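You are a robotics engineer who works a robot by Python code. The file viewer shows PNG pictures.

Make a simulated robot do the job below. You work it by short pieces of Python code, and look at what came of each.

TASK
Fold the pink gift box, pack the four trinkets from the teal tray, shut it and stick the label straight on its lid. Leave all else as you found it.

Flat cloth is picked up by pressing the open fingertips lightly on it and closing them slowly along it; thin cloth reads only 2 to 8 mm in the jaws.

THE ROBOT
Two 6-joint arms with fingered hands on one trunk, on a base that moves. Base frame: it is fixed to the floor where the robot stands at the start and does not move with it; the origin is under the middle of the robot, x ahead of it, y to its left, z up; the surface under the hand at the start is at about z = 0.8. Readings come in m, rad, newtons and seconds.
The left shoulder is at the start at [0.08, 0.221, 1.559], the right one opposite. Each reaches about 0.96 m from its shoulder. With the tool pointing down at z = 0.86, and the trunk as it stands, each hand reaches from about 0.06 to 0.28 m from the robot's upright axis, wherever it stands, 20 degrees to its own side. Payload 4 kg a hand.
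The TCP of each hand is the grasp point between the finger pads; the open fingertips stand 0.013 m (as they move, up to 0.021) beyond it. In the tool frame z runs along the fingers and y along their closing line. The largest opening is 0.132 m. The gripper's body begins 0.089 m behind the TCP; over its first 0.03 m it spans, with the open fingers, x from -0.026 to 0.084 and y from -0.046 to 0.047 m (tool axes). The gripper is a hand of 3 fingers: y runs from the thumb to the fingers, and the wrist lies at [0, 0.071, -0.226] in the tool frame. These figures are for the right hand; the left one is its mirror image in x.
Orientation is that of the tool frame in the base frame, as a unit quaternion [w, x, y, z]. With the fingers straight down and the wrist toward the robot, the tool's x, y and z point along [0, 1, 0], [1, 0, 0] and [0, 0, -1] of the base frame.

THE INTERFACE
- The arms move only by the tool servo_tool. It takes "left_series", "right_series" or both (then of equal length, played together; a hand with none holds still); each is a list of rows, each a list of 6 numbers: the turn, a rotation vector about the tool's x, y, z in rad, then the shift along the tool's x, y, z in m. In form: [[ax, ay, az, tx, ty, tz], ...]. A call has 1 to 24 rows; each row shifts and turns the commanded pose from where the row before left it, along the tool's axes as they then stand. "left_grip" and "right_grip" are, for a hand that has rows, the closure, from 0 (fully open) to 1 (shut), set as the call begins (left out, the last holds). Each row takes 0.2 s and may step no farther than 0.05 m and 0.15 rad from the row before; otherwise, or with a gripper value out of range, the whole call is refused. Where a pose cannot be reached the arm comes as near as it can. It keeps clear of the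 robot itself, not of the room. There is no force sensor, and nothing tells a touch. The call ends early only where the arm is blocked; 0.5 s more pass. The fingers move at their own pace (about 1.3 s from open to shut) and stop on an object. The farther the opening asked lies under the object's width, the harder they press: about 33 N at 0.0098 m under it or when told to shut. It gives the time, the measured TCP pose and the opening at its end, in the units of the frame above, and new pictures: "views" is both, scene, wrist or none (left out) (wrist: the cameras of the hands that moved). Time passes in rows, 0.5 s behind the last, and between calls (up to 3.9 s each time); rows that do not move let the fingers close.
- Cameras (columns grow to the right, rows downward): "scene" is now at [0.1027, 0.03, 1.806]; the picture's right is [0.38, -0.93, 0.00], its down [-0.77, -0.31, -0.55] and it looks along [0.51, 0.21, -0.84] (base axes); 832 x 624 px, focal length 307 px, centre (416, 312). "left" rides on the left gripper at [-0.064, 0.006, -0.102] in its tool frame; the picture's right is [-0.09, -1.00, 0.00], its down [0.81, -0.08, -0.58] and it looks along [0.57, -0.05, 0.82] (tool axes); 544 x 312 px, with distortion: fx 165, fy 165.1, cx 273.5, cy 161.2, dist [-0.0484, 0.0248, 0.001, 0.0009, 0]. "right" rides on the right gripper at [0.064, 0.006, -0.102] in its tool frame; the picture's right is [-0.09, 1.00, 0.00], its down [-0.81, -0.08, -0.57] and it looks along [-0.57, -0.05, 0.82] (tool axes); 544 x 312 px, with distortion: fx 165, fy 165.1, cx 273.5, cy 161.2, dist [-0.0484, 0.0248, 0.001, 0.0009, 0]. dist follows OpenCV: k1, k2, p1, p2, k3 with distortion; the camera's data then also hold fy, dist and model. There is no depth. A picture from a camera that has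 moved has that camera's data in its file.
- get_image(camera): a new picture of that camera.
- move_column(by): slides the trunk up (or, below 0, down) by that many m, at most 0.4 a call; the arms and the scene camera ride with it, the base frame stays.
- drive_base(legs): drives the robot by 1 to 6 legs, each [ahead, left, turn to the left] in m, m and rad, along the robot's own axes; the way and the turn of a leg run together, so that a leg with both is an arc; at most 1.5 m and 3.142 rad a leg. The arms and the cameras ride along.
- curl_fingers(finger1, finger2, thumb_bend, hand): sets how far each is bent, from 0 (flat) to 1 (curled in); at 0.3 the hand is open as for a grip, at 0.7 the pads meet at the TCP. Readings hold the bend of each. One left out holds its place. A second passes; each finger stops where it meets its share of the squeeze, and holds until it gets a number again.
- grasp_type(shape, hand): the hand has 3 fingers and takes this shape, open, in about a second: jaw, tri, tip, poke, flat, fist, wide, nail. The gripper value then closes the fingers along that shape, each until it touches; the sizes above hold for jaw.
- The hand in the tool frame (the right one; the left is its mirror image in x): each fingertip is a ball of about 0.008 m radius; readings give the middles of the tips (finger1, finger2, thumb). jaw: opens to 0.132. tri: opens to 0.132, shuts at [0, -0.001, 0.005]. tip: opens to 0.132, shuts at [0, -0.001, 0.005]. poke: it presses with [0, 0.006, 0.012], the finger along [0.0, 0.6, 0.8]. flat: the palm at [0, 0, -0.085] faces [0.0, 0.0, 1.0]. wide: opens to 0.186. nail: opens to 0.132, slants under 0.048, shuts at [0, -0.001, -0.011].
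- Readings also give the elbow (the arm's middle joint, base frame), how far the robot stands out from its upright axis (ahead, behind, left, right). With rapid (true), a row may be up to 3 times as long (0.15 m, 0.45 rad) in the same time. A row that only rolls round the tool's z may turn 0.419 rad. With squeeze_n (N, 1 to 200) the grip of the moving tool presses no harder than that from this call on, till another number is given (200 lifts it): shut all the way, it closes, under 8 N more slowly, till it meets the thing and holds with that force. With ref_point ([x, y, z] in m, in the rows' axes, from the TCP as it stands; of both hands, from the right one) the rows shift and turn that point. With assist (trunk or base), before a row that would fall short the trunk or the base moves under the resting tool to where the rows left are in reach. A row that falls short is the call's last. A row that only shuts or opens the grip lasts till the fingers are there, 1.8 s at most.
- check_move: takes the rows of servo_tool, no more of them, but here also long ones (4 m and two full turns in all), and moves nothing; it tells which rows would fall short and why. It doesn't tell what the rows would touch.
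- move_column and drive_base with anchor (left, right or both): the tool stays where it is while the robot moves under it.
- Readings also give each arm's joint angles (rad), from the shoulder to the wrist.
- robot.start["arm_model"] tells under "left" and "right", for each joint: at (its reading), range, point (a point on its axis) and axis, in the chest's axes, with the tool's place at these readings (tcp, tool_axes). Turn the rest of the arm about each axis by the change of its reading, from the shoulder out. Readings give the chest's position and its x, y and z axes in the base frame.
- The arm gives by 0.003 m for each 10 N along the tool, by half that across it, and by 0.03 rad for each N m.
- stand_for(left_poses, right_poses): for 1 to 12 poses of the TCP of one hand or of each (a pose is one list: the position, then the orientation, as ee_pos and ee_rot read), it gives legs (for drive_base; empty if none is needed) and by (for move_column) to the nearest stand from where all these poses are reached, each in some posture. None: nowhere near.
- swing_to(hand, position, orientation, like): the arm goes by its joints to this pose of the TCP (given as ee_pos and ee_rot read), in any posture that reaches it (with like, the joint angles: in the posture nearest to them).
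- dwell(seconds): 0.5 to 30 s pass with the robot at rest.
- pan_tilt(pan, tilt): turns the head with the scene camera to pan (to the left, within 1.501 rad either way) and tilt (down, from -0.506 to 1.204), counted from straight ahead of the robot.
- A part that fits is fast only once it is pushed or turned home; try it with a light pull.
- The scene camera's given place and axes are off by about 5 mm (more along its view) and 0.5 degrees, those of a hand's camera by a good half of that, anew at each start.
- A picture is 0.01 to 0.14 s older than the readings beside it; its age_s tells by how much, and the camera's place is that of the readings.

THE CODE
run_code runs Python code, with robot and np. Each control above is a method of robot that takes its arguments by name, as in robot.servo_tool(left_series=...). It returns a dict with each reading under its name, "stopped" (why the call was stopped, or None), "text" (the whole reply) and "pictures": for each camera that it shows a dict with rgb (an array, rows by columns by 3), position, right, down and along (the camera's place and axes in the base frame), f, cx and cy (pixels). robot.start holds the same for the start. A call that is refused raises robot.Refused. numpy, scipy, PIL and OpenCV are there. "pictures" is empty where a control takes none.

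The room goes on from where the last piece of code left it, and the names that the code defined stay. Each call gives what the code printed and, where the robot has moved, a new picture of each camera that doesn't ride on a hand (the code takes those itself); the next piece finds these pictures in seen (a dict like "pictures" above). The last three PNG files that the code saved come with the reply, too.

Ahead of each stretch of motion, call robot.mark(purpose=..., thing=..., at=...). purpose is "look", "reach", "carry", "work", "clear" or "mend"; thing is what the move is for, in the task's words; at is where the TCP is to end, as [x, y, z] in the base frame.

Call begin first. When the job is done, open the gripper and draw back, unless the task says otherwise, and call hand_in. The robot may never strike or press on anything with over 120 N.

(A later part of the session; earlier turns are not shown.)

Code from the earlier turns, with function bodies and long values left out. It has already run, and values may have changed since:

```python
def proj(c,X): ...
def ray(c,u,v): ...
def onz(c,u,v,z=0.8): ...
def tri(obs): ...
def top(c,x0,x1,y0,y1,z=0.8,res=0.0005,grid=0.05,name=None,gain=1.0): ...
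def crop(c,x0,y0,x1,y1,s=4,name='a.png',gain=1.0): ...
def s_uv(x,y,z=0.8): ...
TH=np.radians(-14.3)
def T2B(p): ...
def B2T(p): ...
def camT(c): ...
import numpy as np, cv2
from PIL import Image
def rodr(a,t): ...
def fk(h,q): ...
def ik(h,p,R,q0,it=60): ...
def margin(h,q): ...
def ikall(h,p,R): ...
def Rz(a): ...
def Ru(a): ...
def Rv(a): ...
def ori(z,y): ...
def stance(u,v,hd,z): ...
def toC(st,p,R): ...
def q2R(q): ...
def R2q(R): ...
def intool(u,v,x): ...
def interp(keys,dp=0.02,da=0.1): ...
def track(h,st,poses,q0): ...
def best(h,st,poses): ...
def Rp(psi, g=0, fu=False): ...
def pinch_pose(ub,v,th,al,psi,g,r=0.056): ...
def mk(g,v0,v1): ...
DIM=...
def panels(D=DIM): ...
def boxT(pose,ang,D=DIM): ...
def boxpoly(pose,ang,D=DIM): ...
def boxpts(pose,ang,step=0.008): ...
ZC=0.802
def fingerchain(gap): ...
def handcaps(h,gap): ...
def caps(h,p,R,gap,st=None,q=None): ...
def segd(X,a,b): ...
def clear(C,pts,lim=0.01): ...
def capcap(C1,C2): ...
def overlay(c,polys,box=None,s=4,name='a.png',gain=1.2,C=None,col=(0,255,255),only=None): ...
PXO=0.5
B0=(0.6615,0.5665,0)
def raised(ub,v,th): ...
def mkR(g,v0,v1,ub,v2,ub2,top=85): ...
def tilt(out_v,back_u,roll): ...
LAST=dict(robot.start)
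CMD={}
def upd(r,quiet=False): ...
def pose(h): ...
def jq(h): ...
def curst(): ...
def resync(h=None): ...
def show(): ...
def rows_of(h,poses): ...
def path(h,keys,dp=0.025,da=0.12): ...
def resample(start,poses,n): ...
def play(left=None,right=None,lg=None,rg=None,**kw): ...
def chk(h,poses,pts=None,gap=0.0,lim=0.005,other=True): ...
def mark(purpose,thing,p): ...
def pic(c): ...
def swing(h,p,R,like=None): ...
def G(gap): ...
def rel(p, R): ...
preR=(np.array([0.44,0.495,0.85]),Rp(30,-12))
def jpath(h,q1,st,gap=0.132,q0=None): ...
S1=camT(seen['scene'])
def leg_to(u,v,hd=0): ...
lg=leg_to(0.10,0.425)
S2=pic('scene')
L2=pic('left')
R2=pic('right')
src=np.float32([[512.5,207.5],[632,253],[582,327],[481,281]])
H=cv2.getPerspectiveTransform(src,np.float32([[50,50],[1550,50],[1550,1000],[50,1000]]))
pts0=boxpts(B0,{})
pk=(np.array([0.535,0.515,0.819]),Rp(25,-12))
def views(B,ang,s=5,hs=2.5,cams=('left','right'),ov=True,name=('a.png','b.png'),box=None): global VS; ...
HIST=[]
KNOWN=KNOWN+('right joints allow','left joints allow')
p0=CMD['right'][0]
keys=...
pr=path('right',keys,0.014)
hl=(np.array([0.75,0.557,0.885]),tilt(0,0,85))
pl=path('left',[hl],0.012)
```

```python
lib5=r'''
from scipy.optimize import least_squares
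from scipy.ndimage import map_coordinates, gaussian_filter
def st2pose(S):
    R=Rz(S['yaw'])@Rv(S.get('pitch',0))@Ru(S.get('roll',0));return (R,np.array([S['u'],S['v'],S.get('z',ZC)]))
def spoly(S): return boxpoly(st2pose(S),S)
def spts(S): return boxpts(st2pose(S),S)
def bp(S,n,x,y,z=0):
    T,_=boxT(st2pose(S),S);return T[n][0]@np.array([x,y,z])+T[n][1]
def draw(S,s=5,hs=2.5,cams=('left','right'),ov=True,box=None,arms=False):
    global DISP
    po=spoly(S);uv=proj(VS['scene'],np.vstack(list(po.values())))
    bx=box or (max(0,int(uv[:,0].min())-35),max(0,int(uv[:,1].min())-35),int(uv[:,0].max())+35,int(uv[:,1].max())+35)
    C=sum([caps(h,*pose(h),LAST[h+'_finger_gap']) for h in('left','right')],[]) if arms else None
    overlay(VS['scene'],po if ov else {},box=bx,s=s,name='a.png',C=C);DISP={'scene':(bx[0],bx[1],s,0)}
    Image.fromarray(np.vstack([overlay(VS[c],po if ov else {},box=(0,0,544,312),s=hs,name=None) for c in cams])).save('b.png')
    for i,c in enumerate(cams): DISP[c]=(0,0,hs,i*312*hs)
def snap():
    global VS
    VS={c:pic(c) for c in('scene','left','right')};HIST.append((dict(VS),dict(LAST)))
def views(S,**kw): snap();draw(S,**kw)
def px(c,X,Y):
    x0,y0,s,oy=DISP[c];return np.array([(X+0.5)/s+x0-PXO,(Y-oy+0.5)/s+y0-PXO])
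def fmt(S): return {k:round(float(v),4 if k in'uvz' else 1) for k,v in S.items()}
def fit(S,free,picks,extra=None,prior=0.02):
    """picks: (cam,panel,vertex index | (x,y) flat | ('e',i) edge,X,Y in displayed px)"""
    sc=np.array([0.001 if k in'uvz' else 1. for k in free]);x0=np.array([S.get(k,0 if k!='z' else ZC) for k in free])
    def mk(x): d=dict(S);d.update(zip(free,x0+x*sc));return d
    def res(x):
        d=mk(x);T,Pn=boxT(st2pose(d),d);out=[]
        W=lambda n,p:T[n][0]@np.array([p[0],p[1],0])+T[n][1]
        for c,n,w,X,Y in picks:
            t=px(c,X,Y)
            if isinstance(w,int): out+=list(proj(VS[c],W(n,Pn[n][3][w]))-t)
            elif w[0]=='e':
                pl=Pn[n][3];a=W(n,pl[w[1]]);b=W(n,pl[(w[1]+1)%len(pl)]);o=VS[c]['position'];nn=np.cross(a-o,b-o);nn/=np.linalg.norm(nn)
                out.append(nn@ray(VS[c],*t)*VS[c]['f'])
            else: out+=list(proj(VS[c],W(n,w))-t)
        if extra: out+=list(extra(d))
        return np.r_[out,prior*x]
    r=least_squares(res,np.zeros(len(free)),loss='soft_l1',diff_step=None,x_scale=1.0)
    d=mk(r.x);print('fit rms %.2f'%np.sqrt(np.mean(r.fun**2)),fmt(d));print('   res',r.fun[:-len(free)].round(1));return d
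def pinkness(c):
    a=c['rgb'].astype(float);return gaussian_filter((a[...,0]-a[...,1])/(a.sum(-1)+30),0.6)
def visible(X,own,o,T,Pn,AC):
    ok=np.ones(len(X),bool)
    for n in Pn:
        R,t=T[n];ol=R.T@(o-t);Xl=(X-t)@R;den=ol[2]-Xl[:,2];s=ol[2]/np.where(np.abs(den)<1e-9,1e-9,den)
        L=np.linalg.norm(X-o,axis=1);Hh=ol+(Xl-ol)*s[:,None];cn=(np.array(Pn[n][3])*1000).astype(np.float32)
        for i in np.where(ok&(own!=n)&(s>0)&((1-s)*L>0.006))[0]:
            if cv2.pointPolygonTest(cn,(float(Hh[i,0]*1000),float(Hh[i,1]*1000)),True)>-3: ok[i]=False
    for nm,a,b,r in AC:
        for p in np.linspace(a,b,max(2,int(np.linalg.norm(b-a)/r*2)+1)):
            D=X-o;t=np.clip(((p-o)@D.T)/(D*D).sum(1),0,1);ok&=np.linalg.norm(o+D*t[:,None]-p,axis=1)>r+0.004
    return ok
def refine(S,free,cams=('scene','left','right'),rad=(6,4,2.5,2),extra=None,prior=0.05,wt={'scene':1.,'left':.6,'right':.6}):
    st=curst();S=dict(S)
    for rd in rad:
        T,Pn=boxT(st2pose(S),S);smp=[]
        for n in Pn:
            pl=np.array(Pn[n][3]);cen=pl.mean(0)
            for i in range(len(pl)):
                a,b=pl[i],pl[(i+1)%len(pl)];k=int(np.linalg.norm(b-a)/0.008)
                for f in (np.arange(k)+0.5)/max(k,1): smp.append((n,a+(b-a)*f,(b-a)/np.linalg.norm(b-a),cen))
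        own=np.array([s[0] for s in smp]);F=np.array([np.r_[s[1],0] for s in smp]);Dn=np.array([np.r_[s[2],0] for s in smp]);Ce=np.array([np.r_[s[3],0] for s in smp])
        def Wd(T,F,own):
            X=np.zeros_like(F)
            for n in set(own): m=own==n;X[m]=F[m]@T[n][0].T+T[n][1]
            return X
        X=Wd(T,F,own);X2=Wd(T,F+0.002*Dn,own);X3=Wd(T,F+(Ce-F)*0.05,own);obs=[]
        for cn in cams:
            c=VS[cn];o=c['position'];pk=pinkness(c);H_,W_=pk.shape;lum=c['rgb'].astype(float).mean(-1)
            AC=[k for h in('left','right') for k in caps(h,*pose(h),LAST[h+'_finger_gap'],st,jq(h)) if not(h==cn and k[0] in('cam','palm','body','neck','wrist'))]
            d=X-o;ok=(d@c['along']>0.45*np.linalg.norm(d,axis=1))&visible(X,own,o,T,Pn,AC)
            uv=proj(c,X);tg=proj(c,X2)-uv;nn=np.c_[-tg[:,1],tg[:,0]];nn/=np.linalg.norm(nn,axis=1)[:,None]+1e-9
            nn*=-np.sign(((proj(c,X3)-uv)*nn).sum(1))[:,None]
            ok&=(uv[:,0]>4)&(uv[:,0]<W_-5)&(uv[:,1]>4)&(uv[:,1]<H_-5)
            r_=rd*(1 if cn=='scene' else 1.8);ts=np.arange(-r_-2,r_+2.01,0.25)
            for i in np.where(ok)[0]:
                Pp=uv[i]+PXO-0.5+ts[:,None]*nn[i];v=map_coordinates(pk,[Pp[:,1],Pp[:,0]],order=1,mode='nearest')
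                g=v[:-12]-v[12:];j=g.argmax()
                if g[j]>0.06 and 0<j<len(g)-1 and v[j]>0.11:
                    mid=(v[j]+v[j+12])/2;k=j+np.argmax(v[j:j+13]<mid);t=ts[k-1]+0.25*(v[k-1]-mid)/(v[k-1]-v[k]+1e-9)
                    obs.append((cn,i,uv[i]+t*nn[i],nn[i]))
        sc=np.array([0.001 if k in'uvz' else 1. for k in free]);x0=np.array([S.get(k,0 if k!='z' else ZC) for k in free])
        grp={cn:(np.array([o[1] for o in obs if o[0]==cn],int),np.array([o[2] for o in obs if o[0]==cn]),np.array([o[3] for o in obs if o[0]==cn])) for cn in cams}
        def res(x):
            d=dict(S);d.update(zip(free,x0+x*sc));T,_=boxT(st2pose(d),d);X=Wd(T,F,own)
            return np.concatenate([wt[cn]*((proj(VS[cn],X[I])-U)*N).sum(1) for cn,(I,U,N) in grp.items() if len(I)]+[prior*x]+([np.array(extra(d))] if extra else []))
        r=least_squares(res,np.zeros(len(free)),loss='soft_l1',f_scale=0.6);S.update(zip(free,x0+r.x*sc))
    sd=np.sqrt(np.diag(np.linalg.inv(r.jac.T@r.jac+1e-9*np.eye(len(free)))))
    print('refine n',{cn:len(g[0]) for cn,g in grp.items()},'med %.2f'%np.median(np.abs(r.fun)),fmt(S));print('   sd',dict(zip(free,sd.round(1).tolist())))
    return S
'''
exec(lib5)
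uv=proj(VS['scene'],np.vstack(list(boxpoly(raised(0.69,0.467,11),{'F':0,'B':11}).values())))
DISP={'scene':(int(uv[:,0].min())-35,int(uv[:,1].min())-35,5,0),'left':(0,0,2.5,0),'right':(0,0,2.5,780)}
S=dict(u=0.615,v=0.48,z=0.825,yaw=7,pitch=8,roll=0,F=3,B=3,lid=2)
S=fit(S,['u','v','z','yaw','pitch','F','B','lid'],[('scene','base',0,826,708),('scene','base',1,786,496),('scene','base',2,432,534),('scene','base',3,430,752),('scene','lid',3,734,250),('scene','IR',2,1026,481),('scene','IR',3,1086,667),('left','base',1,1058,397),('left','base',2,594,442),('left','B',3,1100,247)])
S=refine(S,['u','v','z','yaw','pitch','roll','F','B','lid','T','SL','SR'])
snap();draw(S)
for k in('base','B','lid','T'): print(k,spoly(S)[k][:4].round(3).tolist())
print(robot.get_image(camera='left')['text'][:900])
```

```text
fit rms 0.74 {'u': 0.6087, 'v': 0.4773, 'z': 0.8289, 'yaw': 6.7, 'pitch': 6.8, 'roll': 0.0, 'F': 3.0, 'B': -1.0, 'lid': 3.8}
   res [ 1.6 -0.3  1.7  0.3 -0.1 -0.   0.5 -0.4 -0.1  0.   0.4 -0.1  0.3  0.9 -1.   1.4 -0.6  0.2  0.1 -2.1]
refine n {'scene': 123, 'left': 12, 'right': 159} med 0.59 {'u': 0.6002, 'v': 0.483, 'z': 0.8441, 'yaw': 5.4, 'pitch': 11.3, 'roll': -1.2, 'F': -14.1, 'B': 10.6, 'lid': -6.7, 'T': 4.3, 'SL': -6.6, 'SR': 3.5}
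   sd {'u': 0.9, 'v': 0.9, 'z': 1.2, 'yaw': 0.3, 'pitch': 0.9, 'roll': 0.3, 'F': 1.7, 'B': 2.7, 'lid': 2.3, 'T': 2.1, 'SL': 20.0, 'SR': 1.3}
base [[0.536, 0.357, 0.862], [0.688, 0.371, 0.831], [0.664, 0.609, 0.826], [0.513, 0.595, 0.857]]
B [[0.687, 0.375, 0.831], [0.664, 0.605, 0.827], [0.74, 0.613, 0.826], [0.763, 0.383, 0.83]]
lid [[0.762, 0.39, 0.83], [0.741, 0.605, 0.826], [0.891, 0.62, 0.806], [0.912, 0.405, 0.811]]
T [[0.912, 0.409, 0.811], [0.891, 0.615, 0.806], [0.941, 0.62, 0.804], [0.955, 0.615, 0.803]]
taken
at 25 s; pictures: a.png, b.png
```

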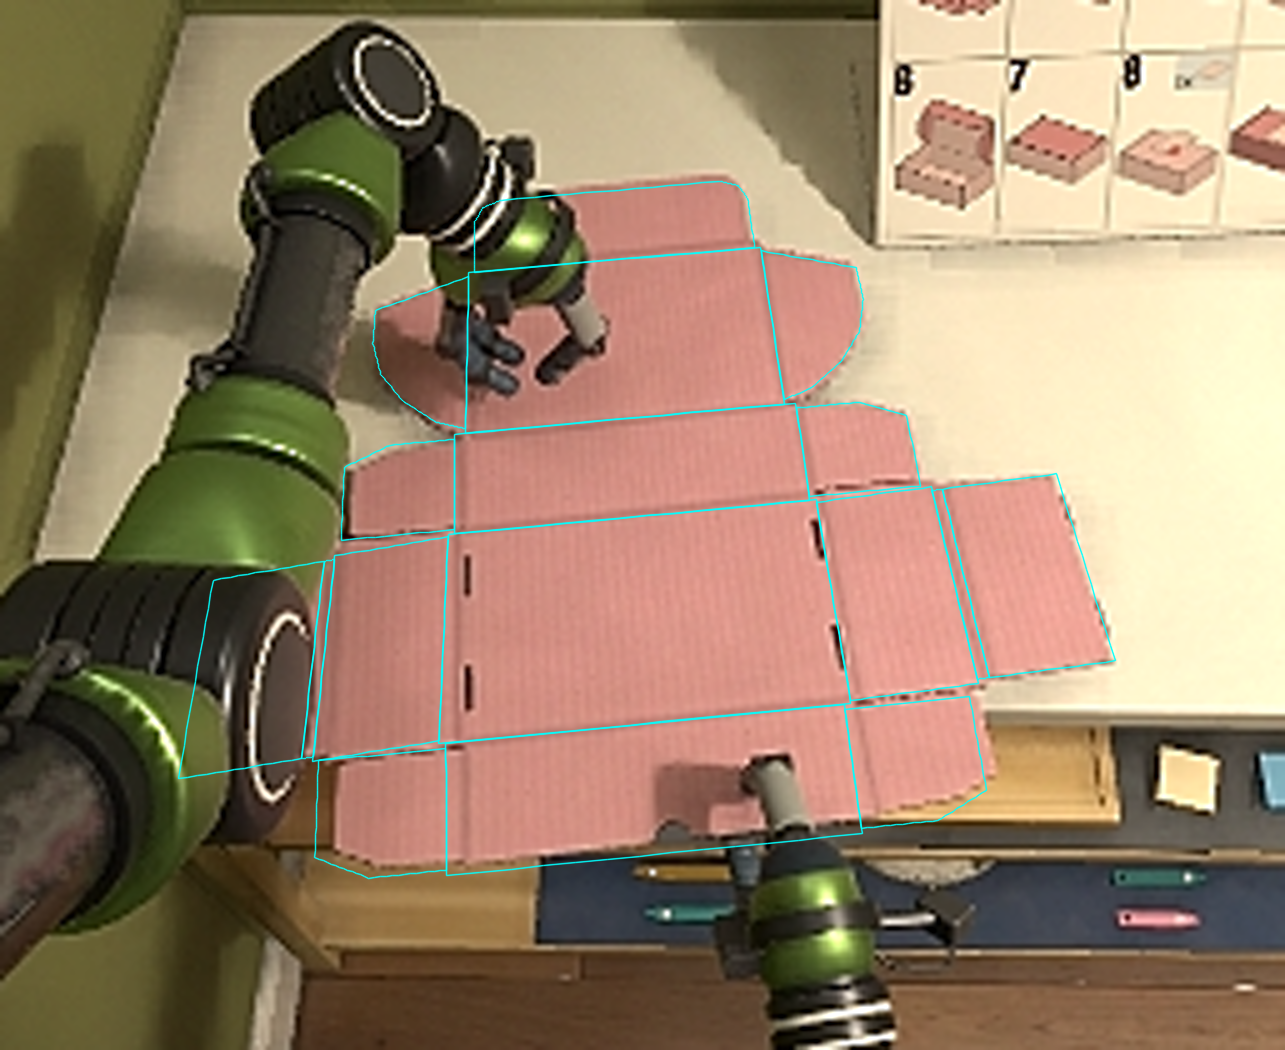

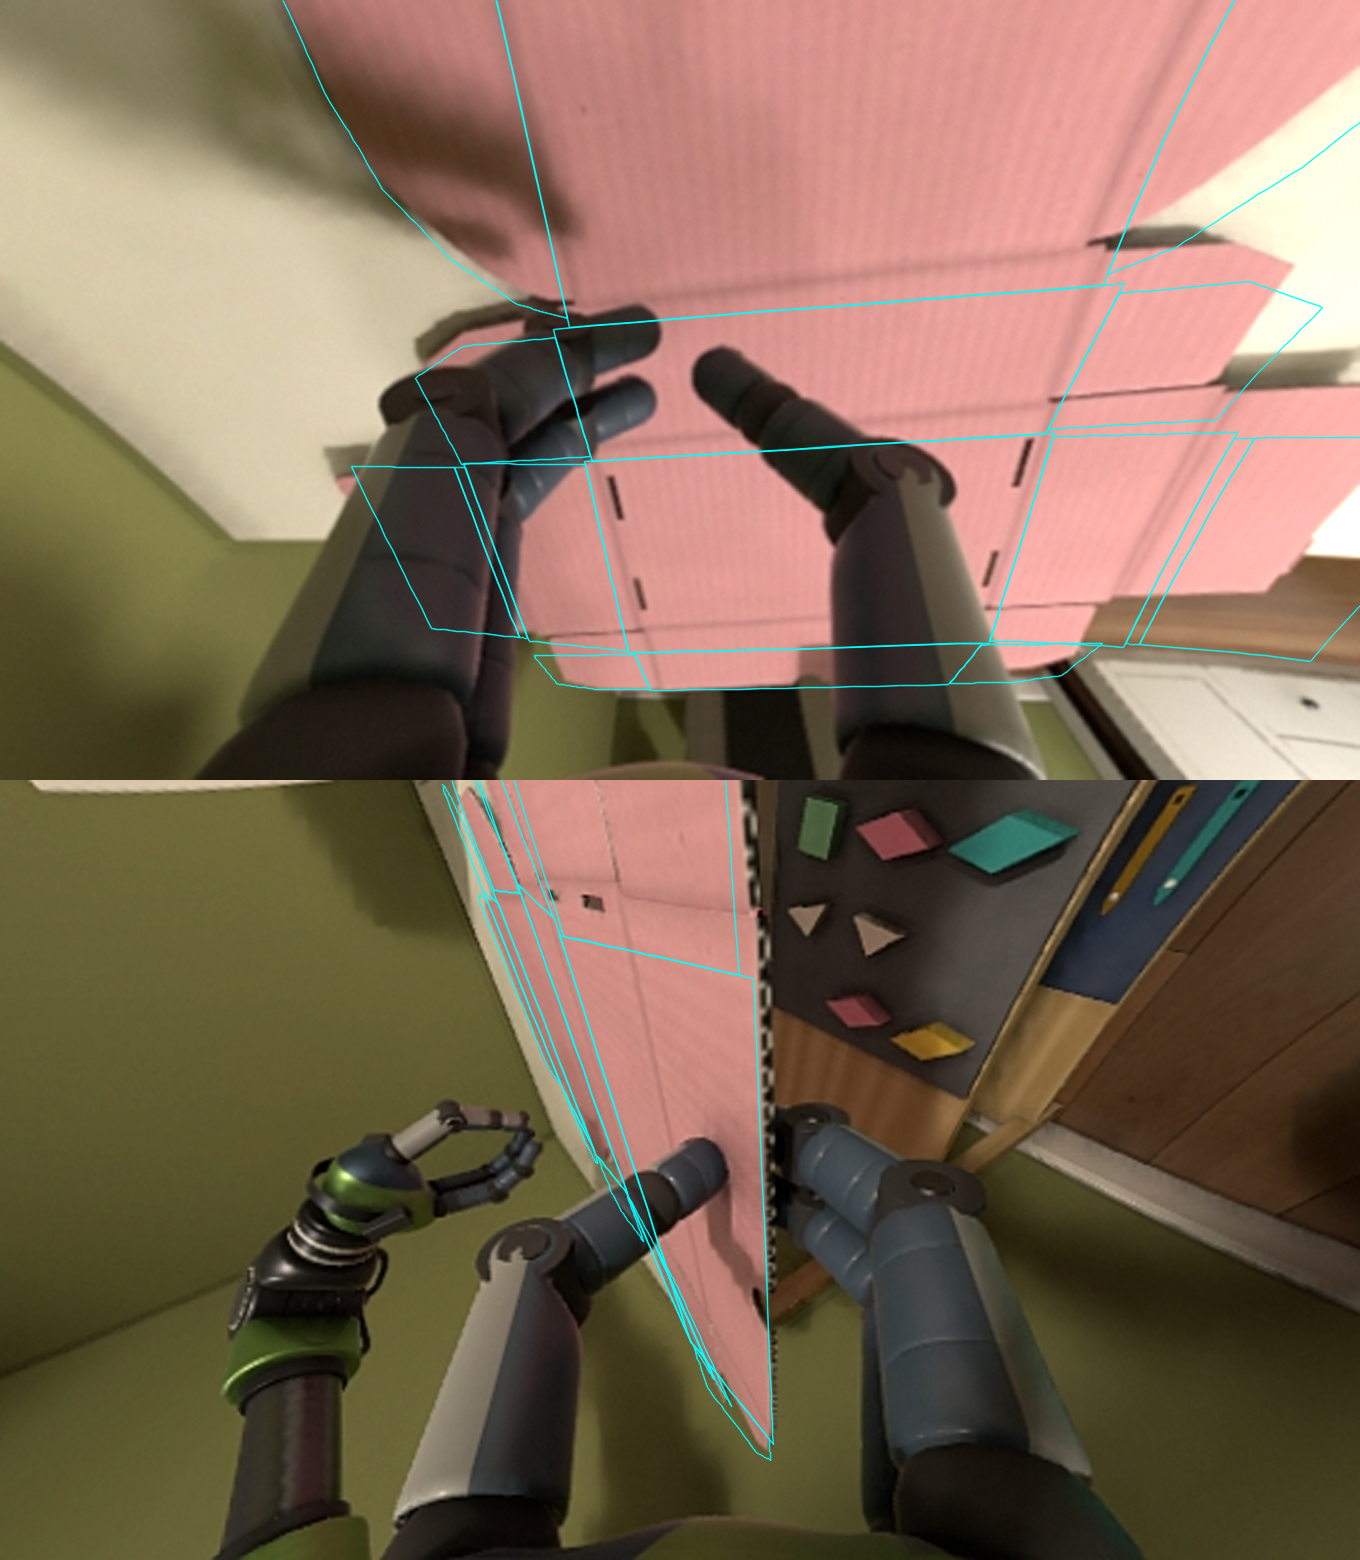

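```python
S=dict(u=0.6087,v=0.4773,z=0.8289,yaw=6.7,pitch=6.8,roll=0,F=3,B=1,lid=2)
def onfar(d): return [(spoly(d)['T'][3][2]-0.802)*1000]
S=fit(S,['u','v','z','yaw','pitch','F','B','lid'],[('scene','base',0,853,703),('scene','base',1,812,491),('scene','base',2,459,529),('scene','base',3,456,747),('scene','lid',3,761,246),('scene','IR',2,1053,476),('scene','IR',3,1113,662),('left','base',1,1058,397),('left','base',2,594,442),('left','B',3,1100,247),('left','base',3,644,630),('left','base',0,985,607),('right','F',3,757,912),('right','F',0,620,896)],extra=onfar)
draw(S)
def tips(h):
    p,R=pose(h);return np.array(LAST[h+'_fingertips'])@R.T+p
def local(S,n,X):
    T,_=boxT(st2pose(S),S);return (X-T[n][1])@T[n][0]
print('tips in F',local(S,'F',tips('right')),'tcp',local(S,'F',pose('right')[0]))
for k in('base','B'): print(k,spoly(S)[k][:4].round(3).tolist())
```

```text
fit rms 1.21 {'u': 0.6081, 'v': 0.4788, 'z': 0.8309, 'yaw': 6.1, 'pitch': 7.5, 'roll': 0.0, 'F': -0.4, 'B': -0.8, 'lid': 6.1}
   res [ 0.6  0.   1.4  0.7 -0.7 -0.4 -0.7 -0.9  0.1 -0.8  0.1  0.7 -0.4  1.7 -1.4  3.3 -1.3  0.3 -0.  -0.  -2.8 -2.  -0.9 -0.8 -0.  -0.1 -3.6 -2.  -0.1]
tips in F [[-0.1279 -0.0626 -0.0083]
 [-0.1319 -0.0393 -0.0069]
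 [-0.1267 -0.0521  0.0081]] tcp [-0.1271 -0.0524  0.0096]
base [[0.544, 0.352, 0.841], [0.697, 0.368, 0.821], [0.672, 0.606, 0.821], [0.519, 0.589, 0.841]]
B [[0.697, 0.372, 0.821], [0.672, 0.602, 0.821], [0.747, 0.61, 0.81], [0.772, 0.38, 0.81]]
at 25 s; pictures: a.png, b.png
```

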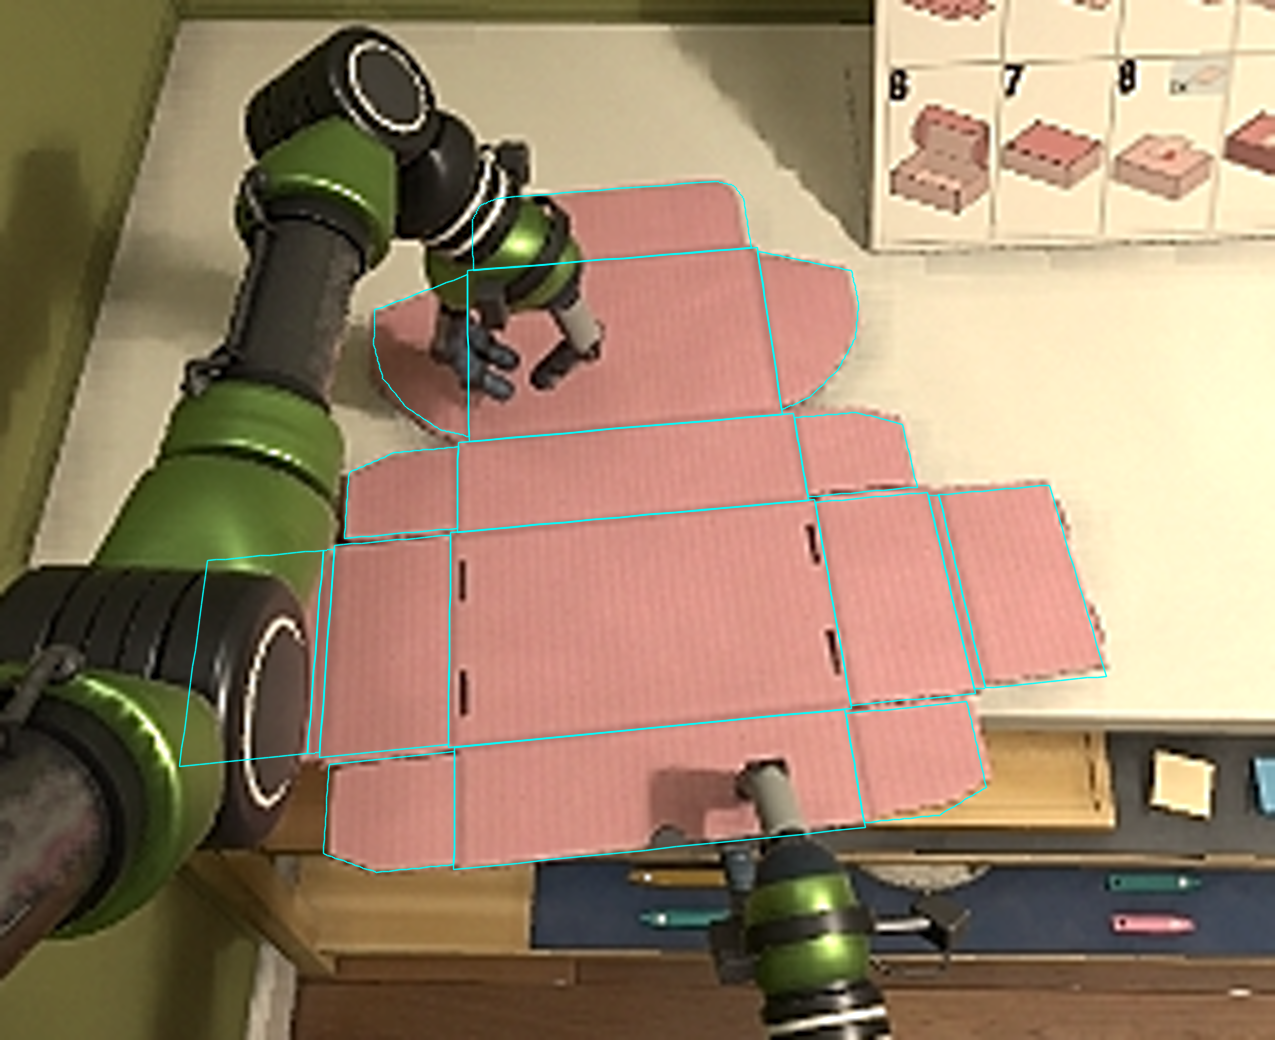

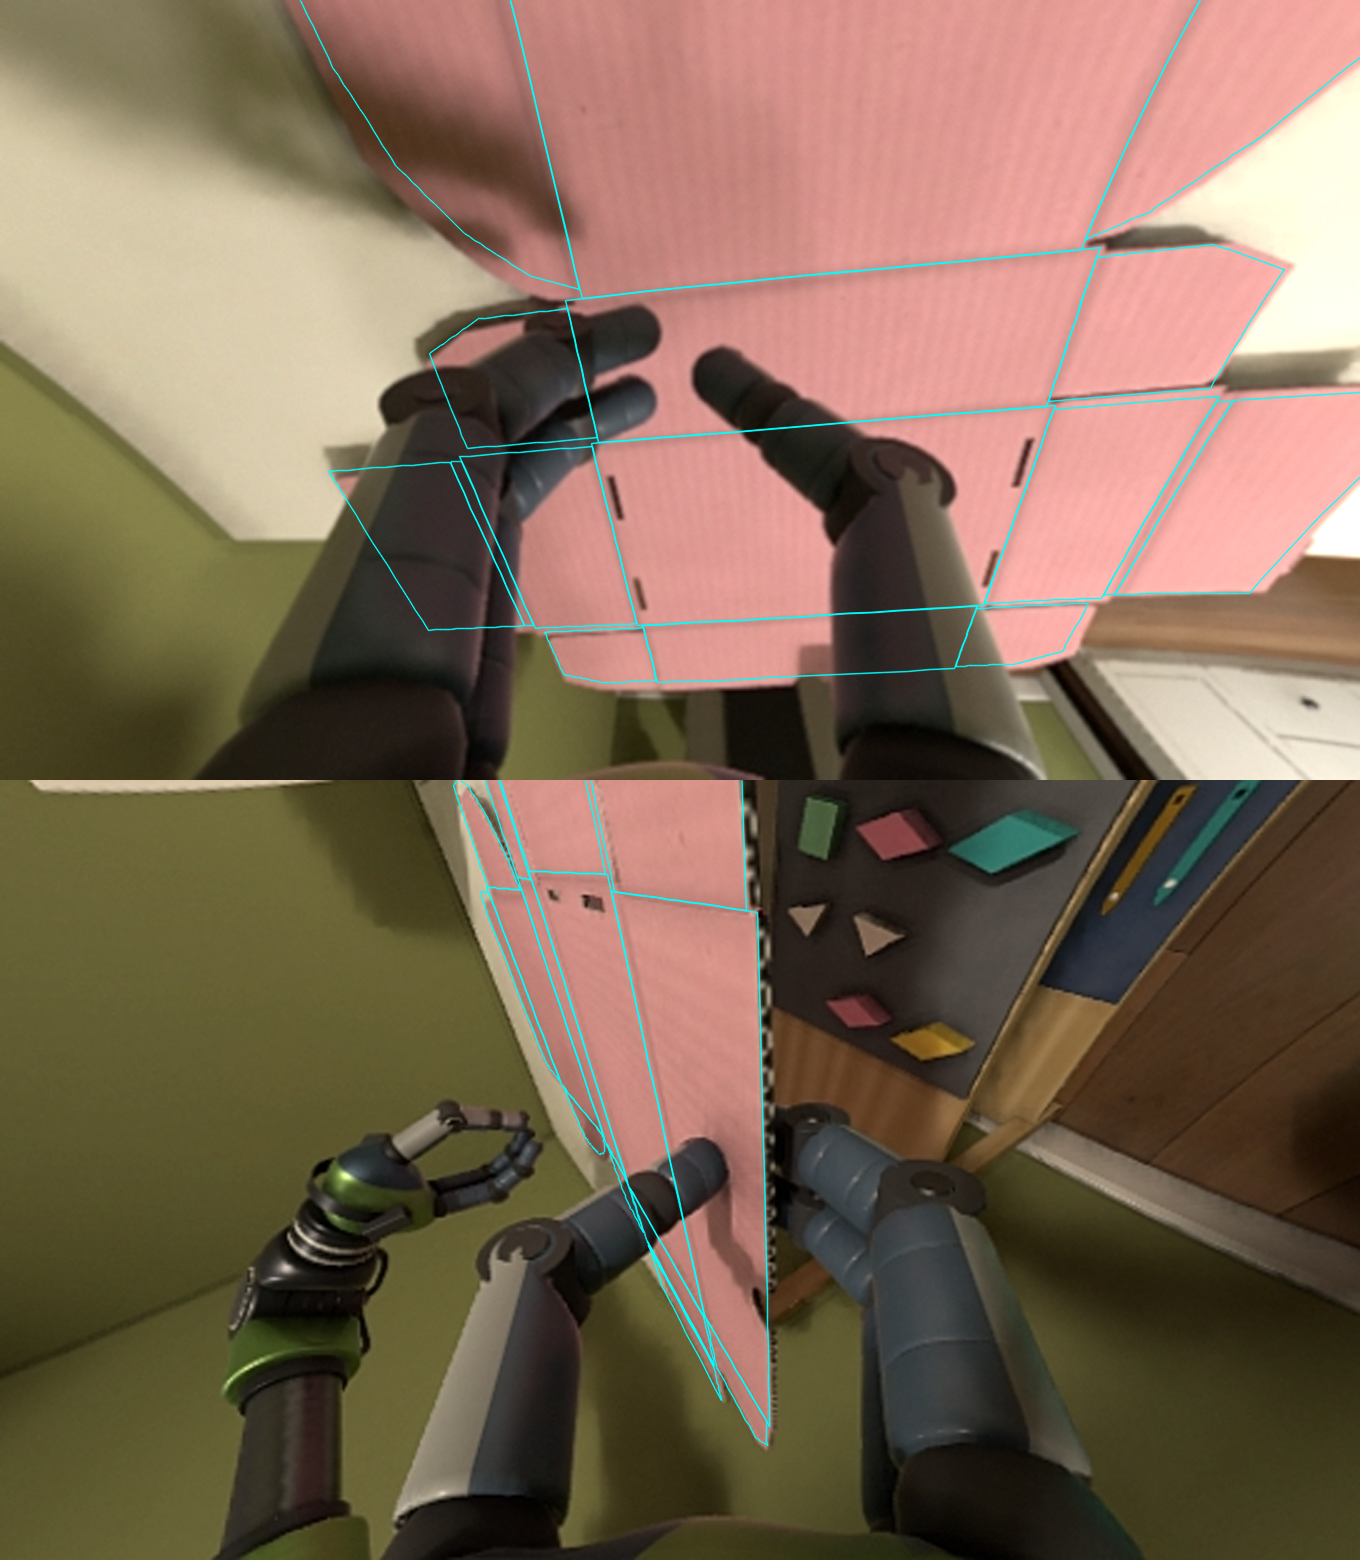

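```python
PINF=np.array([-0.128,-0.0515,0]);PINT=np.array([0,0.009,0.003])
def flatB(S,th,ub_pt,F=0):
    R=Rz(S['yaw'])@Rv(th);t=ub_pt-R@np.array([DIM['a'],0,0])
    return dict(u=t[0],v=t[1],z=t[2],yaw=S['yaw'],pitch=th,F=F,B=th)
# back crease middle once the wall lies on the table, with the pinch where it is
pp=pose('right')[0]+pose('right')[1]@PINT
th0=np.degrees(np.arcsin((pp[2]-ZC)/0.2055));ex=Rz(S['yaw'])[:,0];ey=Rz(S['yaw'])[:,1]
BC=pp+ex*0.2055*np.cos(np.radians(th0))+ey*0.0515;BC[2]=ZC;print(th0,BC)
hp=BC+ex*0.053+ey*0.08;hp[2]=0.812;hold=(hp,tilt(0,0,85))
pl=path('left',[(hp+[0,0,0.03],hold[1])],0.02);pl+=interp([pl[-1],hold],0.008)[1:]
chk('left',pl)
mark('reach','pink gift box back wall',hp)
play(left=pl)
print(LAST['left_fingertips'],LAST['left_bend'],tips('left'),LAST['right_fingertips'])
S=flatB(dict(yaw=6.1),th0,BC);views(S)
```

```text
12.761857307282101 [0.6811 0.4865 0.802 ]
chk left 7 rows; margin [1.83 1.59 0.69 2.15 0.47 1.53] ikerr 0.0000 step 0.05
   other arm (np.float64(0.232), 'elbow', 'body', 2) lowest (np.float64(0.799), 'f12', 6) max v 0.726
left p [0.7253 0.5705 0.8147] err mm [-0.1 -1.1  2.7] deg [ 0.1  0.1 -0. ] gap 0.0 q [-0.02  0.56  0.77  0.7  -1.43  1.36]
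right p [0.4891 0.4138 0.8566] err mm [-2.9 -1.2  2.6] deg [-0.   0.   0.2] gap 0.0062 q [-1.08 -0.4   1.51 -2.05 -1.08 -0.82]
[[-0.0121, 0.0001, 0.0026], [0.0125, -0.0011, 0.0014], [0.0, 0.0039, -0.0013]] [0.74, 0.75, 0.75] [[0.7373 0.5696 0.8121]
 [0.7127 0.5705 0.8133]
 [0.7256 0.5744 0.816 ]] [[0.0117, 0.0147, 0.0042], [-0.0117, 0.0176, 0.0039], [0.0001, 0.0007, 0.001]]
at 27 s; pictures: scene, a.png, b.png
```

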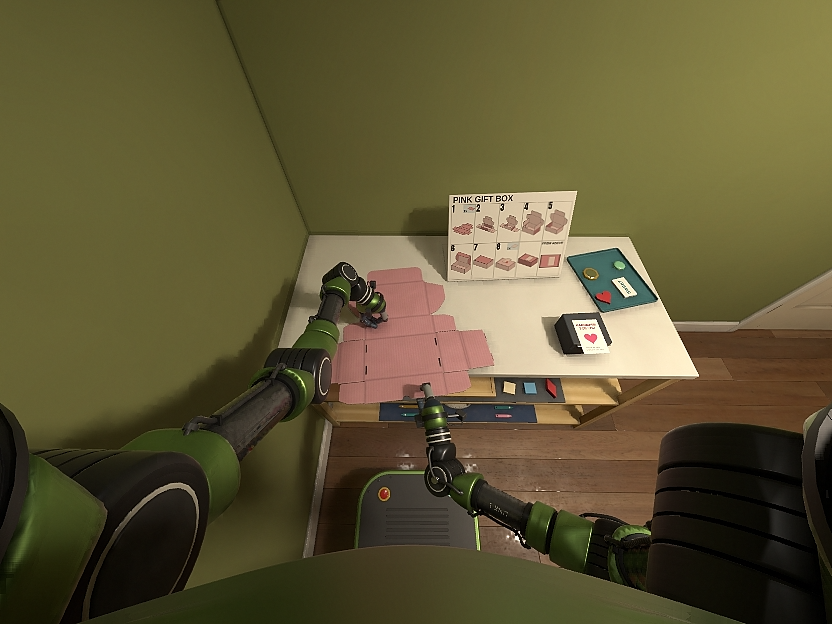

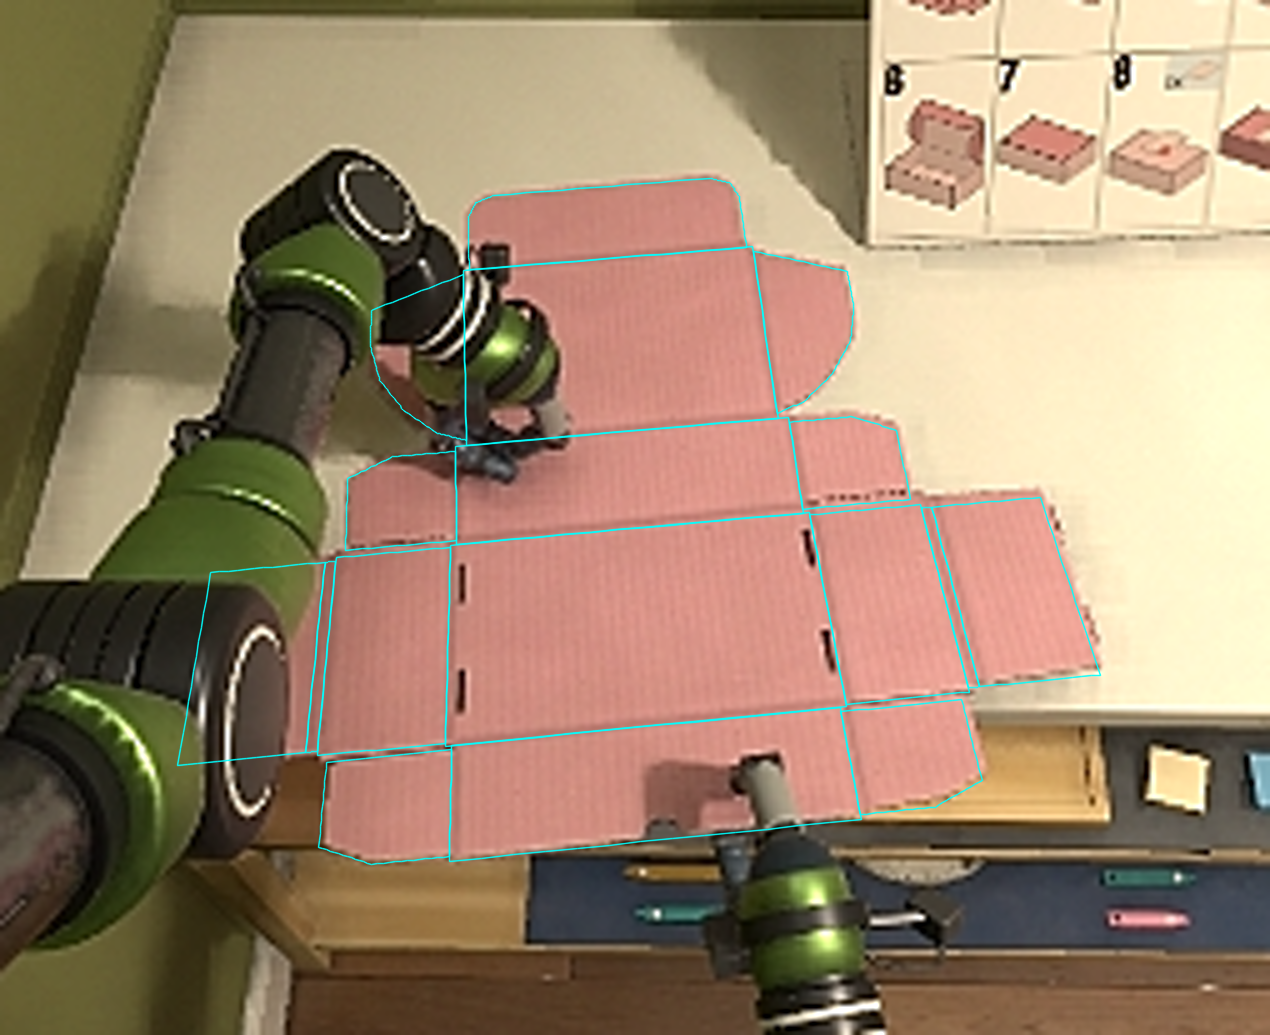

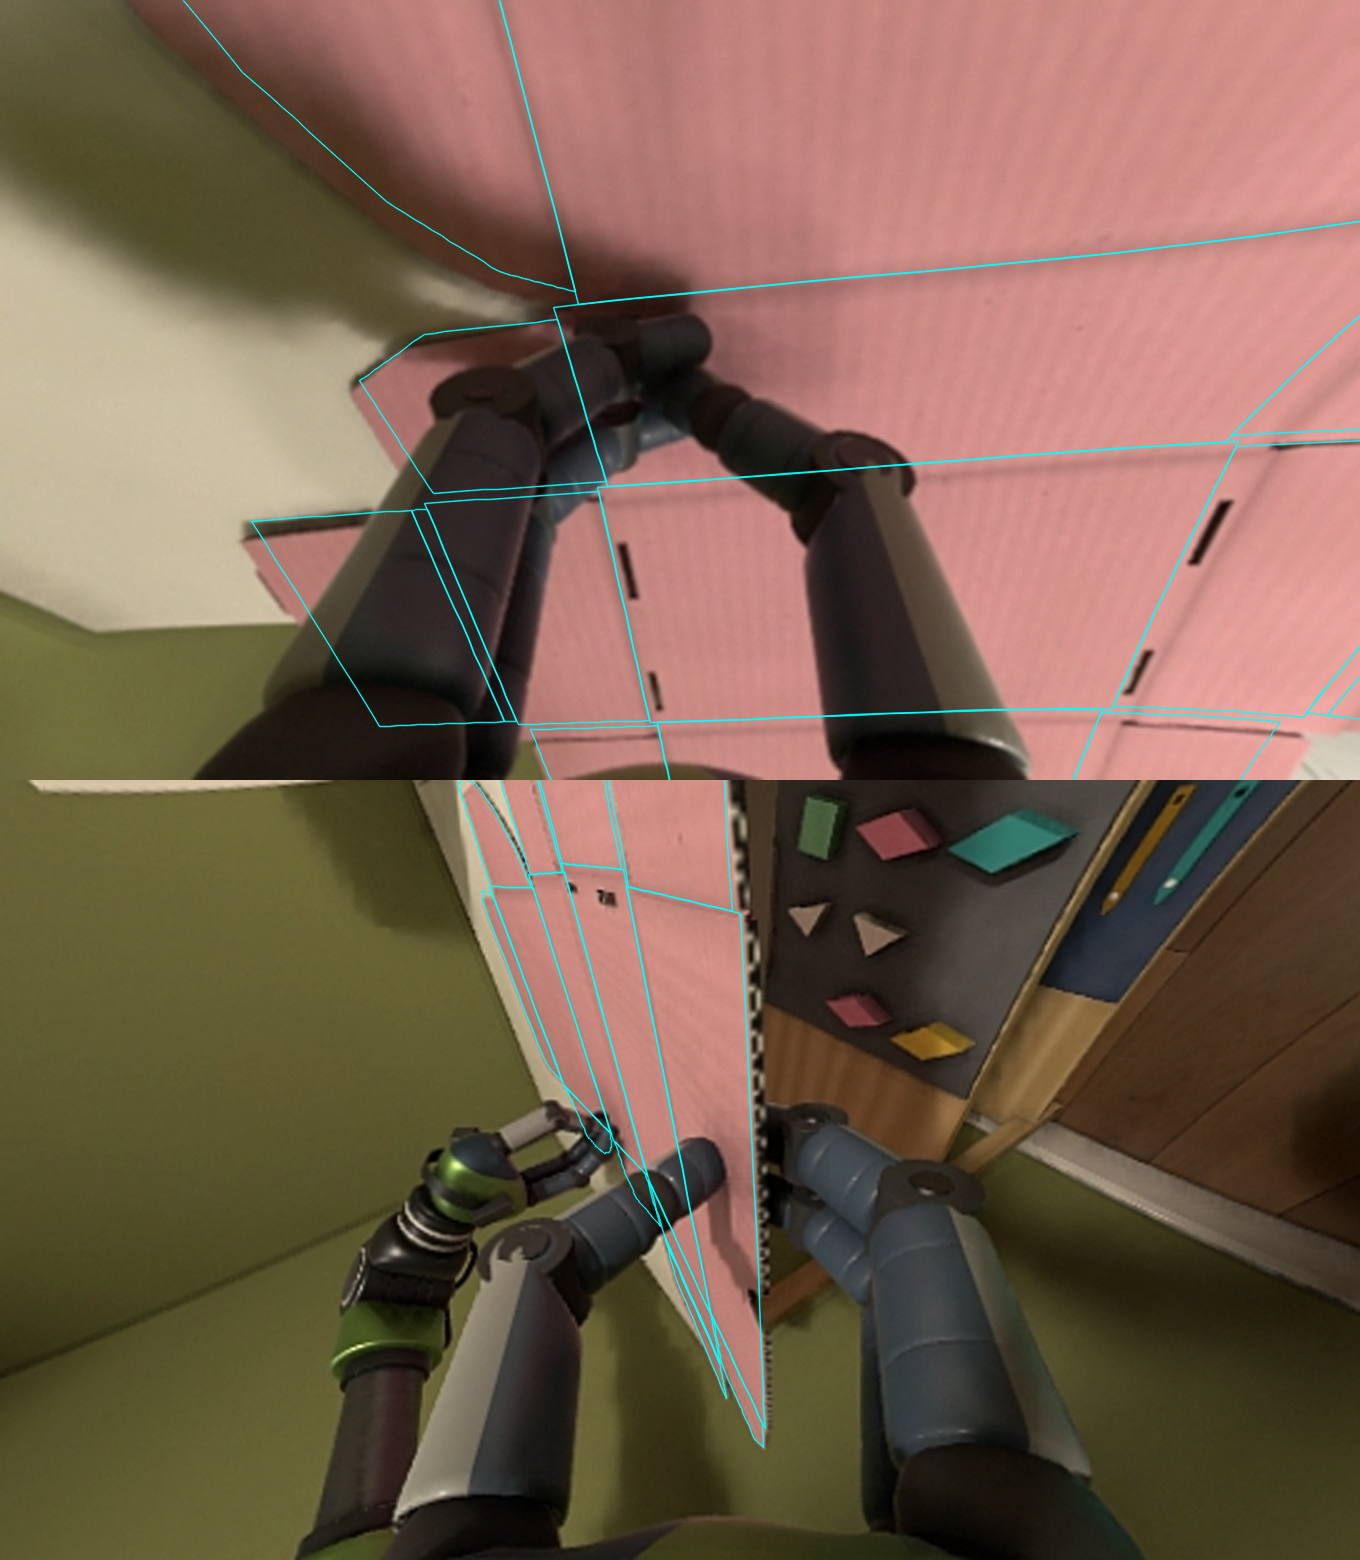

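```python
def about(pR,c,ax,deg):
    Q=rodr(np.array(ax,float),np.radians(deg));return (c+Q@(pR[0]-c),Q@pR[1])
def handrot(pR,pt,ax,deg): return about(pR,pR[0]+pR[1]@pt,ax,deg)
BC[2]=0.804
st_=CMD['right'];n=16;pr=[]
for i in range(1,n+1):
    s=i/n;q=about(st_,BC,ey,70*s);pr.append(handrot(q,PINT,ey,-8*s))
pl=[(hold[0]-[0,0,0.003*min(1,i/2)],hold[1]) for i in range(1,n+1)]
Sg=flatB(dict(yaw=6.1),th0+70,BC,F=5)
chk('right',pr)
pts=spts(Sg);print(clear(caps('left',*pose('left'),0,curst(),jq('left')),{k:pts[k] for k in('base','F','eFL','SL','IL')},0.05)[:5])
print(robot.check_move(right_series=rows_of('right',pr))['text'])
```

```text
chk right 16 rows; margin [0.84 0.72 0.5  0.9  0.6  0.26] ikerr 0.0001 step 0.23
   other arm (np.float64(0.11), 'f22', 'body', 15) lowest (np.float64(0.8501), 'f12', 0) max v 0.467
[(np.float64(-0.005), 'fore', 'eFL'), (np.float64(0.009), 'fore', 'F'), (np.float64(0.028), 'wrist', 'eFL'), (np.float64(0.032), 'body', 'base'), (np.float64(0.034), 'wrist', 'F')]
every row is in reach
right fingertips at the last pose, as now bent (base frame): [[0.735, 0.247, 1.002], [0.737, 0.271, 1.006], [0.75, 0.256, 1.007]]
at 27 s; pictures: scene
```

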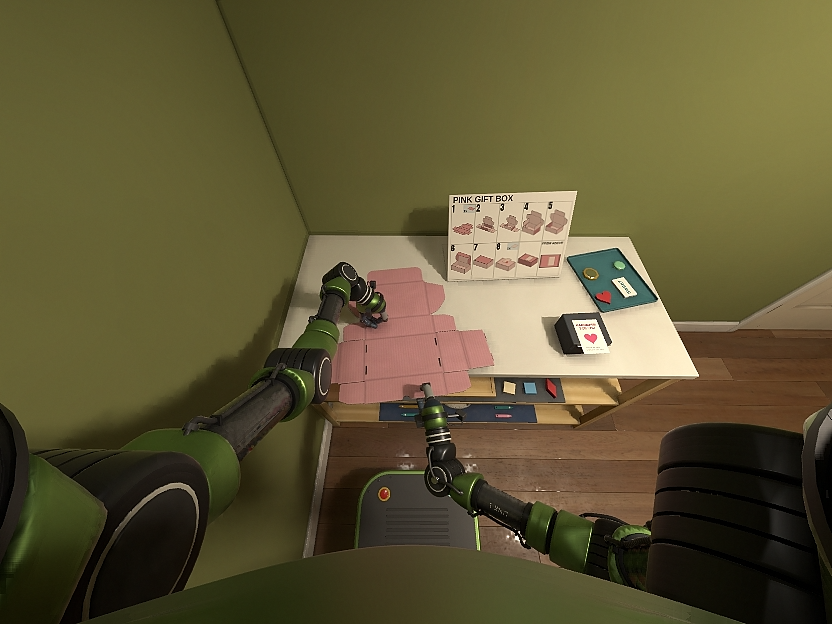

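```python
st=curst();tp=np.array([0,0,0.002])
for th in(78,83):
  pts=spts(flatB(dict(yaw=6.1),th,BC,F=5));pts={k:pts[k] for k in('base','F','eFL','SL','IL')}
  for ov,bu,ro in[(0,0,85),(-15,0,85),(15,0,85),(25,0,85),(32,0,85),(-15,8,85),(-10,0,70),(-15,6,70)]:
    R=tilt(ov,bu,ro);p=hold[0]+hold[1]@tp-R@tp;q,e=ik('left',*toC(st,p,R),jq('left'))
    C=caps('left',p,R,0,st,q);print(th,ov,bu,ro,margin('left',q).min().round(2),[(float(a),b,c) for a,b,c in clear(C,pts,0.08)[:3]],'vmax %.2f'%max(max(a[1],b[1])+r for n,a,b,r in C))
```

```text
78 0 0 85 0.61 [(0.003, 'fore', 'eFL'), (0.018, 'fore', 'F'), (0.035, 'f22', 'base')] vmax 0.73
78 -15 0 85 0.66 [(0.006, 'fore', 'F'), (0.009, 'fore', 'eFL'), (0.035, 'f22', 'base')] vmax 0.71
78 15 0 85 0.38 [(0.014, 'fore', 'eFL'), (0.035, 'f22', 'base'), (0.041, 'f21', 'SL')] vmax 0.76
78 25 0 85 0.11 [(0.026, 'fore', 'eFL'), (0.035, 'f22', 'base'), (0.04, 'f21', 'SL')] vmax 0.79
78 32 0 85 0.12 [(0.029, 'fore', 'eFL'), (0.035, 'f22', 'base'), (0.036, 'fore', 'IL')] vmax 0.81
78 -15 8 85 0.39 [(0.031, 'fore', 'F'), (0.034, 'fore', 'eFL'), (0.035, 'f22', 'base')] vmax 0.71
78 -10 0 70 0.51 [(0.02, 'fore', 'F'), (0.022, 'fore', 'eFL'), (0.037, 'th0', 'base')] vmax 0.71
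78 -15 6 70 -0.03 [(0.038, 'f22', 'base'), (0.04, 'th1', 'base'), (0.041, 'th0', 'base')] vmax 0.71
83 0 0 85 0.61 [(-0.007, 'fore', 'eFL'), (0.009, 'fore', 'F'), (0.027, 'wrist', 'eFL')] vmax 0.73
83 -15 0 85 0.66 [(-0.004, 'fore', 'F'), (0.0, 'fore', 'eFL'), (0.021, 'wrist', 'F')] vmax 0.71
83 15 0 85 0.38 [(0.002, 'fore', 'eFL'), (0.033, 'wrist', 'eFL'), (0.034, 'body', 'SL')] vmax 0.76
83 25 0 85 0.11 [(0.016, 'fore', 'eFL'), (0.035, 'body', 'SL'), (0.035, 'f22', 'base')] vmax 0.79
83 32 0 85 0.12 [(0.022, 'fore', 'eFL'), (0.026, 'fore', 'IL'), (0.035, 'f22', 'base')] vmax 0.81
83 -15 8 85 0.39 [(0.019, 'fore', 'F'), (0.022, 'fore', 'eFL'), (0.035, 'f22', 'base')] vmax 0.71
83 -10 0 70 0.51 [(0.008, 'fore', 'F'), (0.011, 'fore', 'eFL'), (0.028, 'body', 'base')] vmax 0.71
83 -15 6 70 -0.03 [(0.037, 'th0', 'base'), (0.038, 'f22', 'base'), (0.038, 'th1', 'base')] vmax 0.71
at 27 s; pictures: none, as the robot has not moved
```

```python
n=16;pr=[];pl=[]
for i in range(1,n+1):
    s=i/n;q=about(st_,BC,ey,69*s);pr.append(handrot(q,PINT,ey,-6*s))
    R=tilt(22*min(1,s*1.3),0,85);pl.append((hold[0]+hold[1]@tp-R@tp+np.array([0,0.003*min(1,s*1.3),-0.003*min(1,i/2)]),R))
chk('left',pl)
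mark('work','pink gift box back crease',pr[-1][0])
play(left=pl,right=pr)
print(tips('left'),LAST['right_fingertips'])
S=flatB(dict(yaw=6.1),th0+69,BC,F=5);views(S)
```

```text
chk left 16 rows; margin [ 1.73  1.21 -0.2   1.79  0.46  1.7 ] ikerr 0.0234 step 0.40
   other arm (np.float64(0.235), 'palm', 'th2', 0) lowest (np.float64(0.7928), 'f22', 12) max v 0.788
left p [0.7286 0.5736 0.8137] err mm [ 3.3 -1.8  4.8] deg [ 1.5 -0.3 -0.3] gap 0.0 q [ 0.12  0.76  0.25  1.04 -1.45  0.96]
right p [0.6599 0.4307 1.007 ] err mm [-3.2 -2.4  1.5] deg [-0.1  0.   0.2] gap 0.0056 q [-0.42  0.3   1.75 -0.13 -1.44 -2.74]
[[0.7405 0.5707 0.8128]
 [0.7165 0.5724 0.8134]
 [0.7293 0.5782 0.8142]] [[0.0121, 0.0143, 0.0033], [-0.0117, 0.0176, 0.0039], [0.0001, 0.0007, 0.001]]
at 30 s; pictures: scene, a.png, b.png
```

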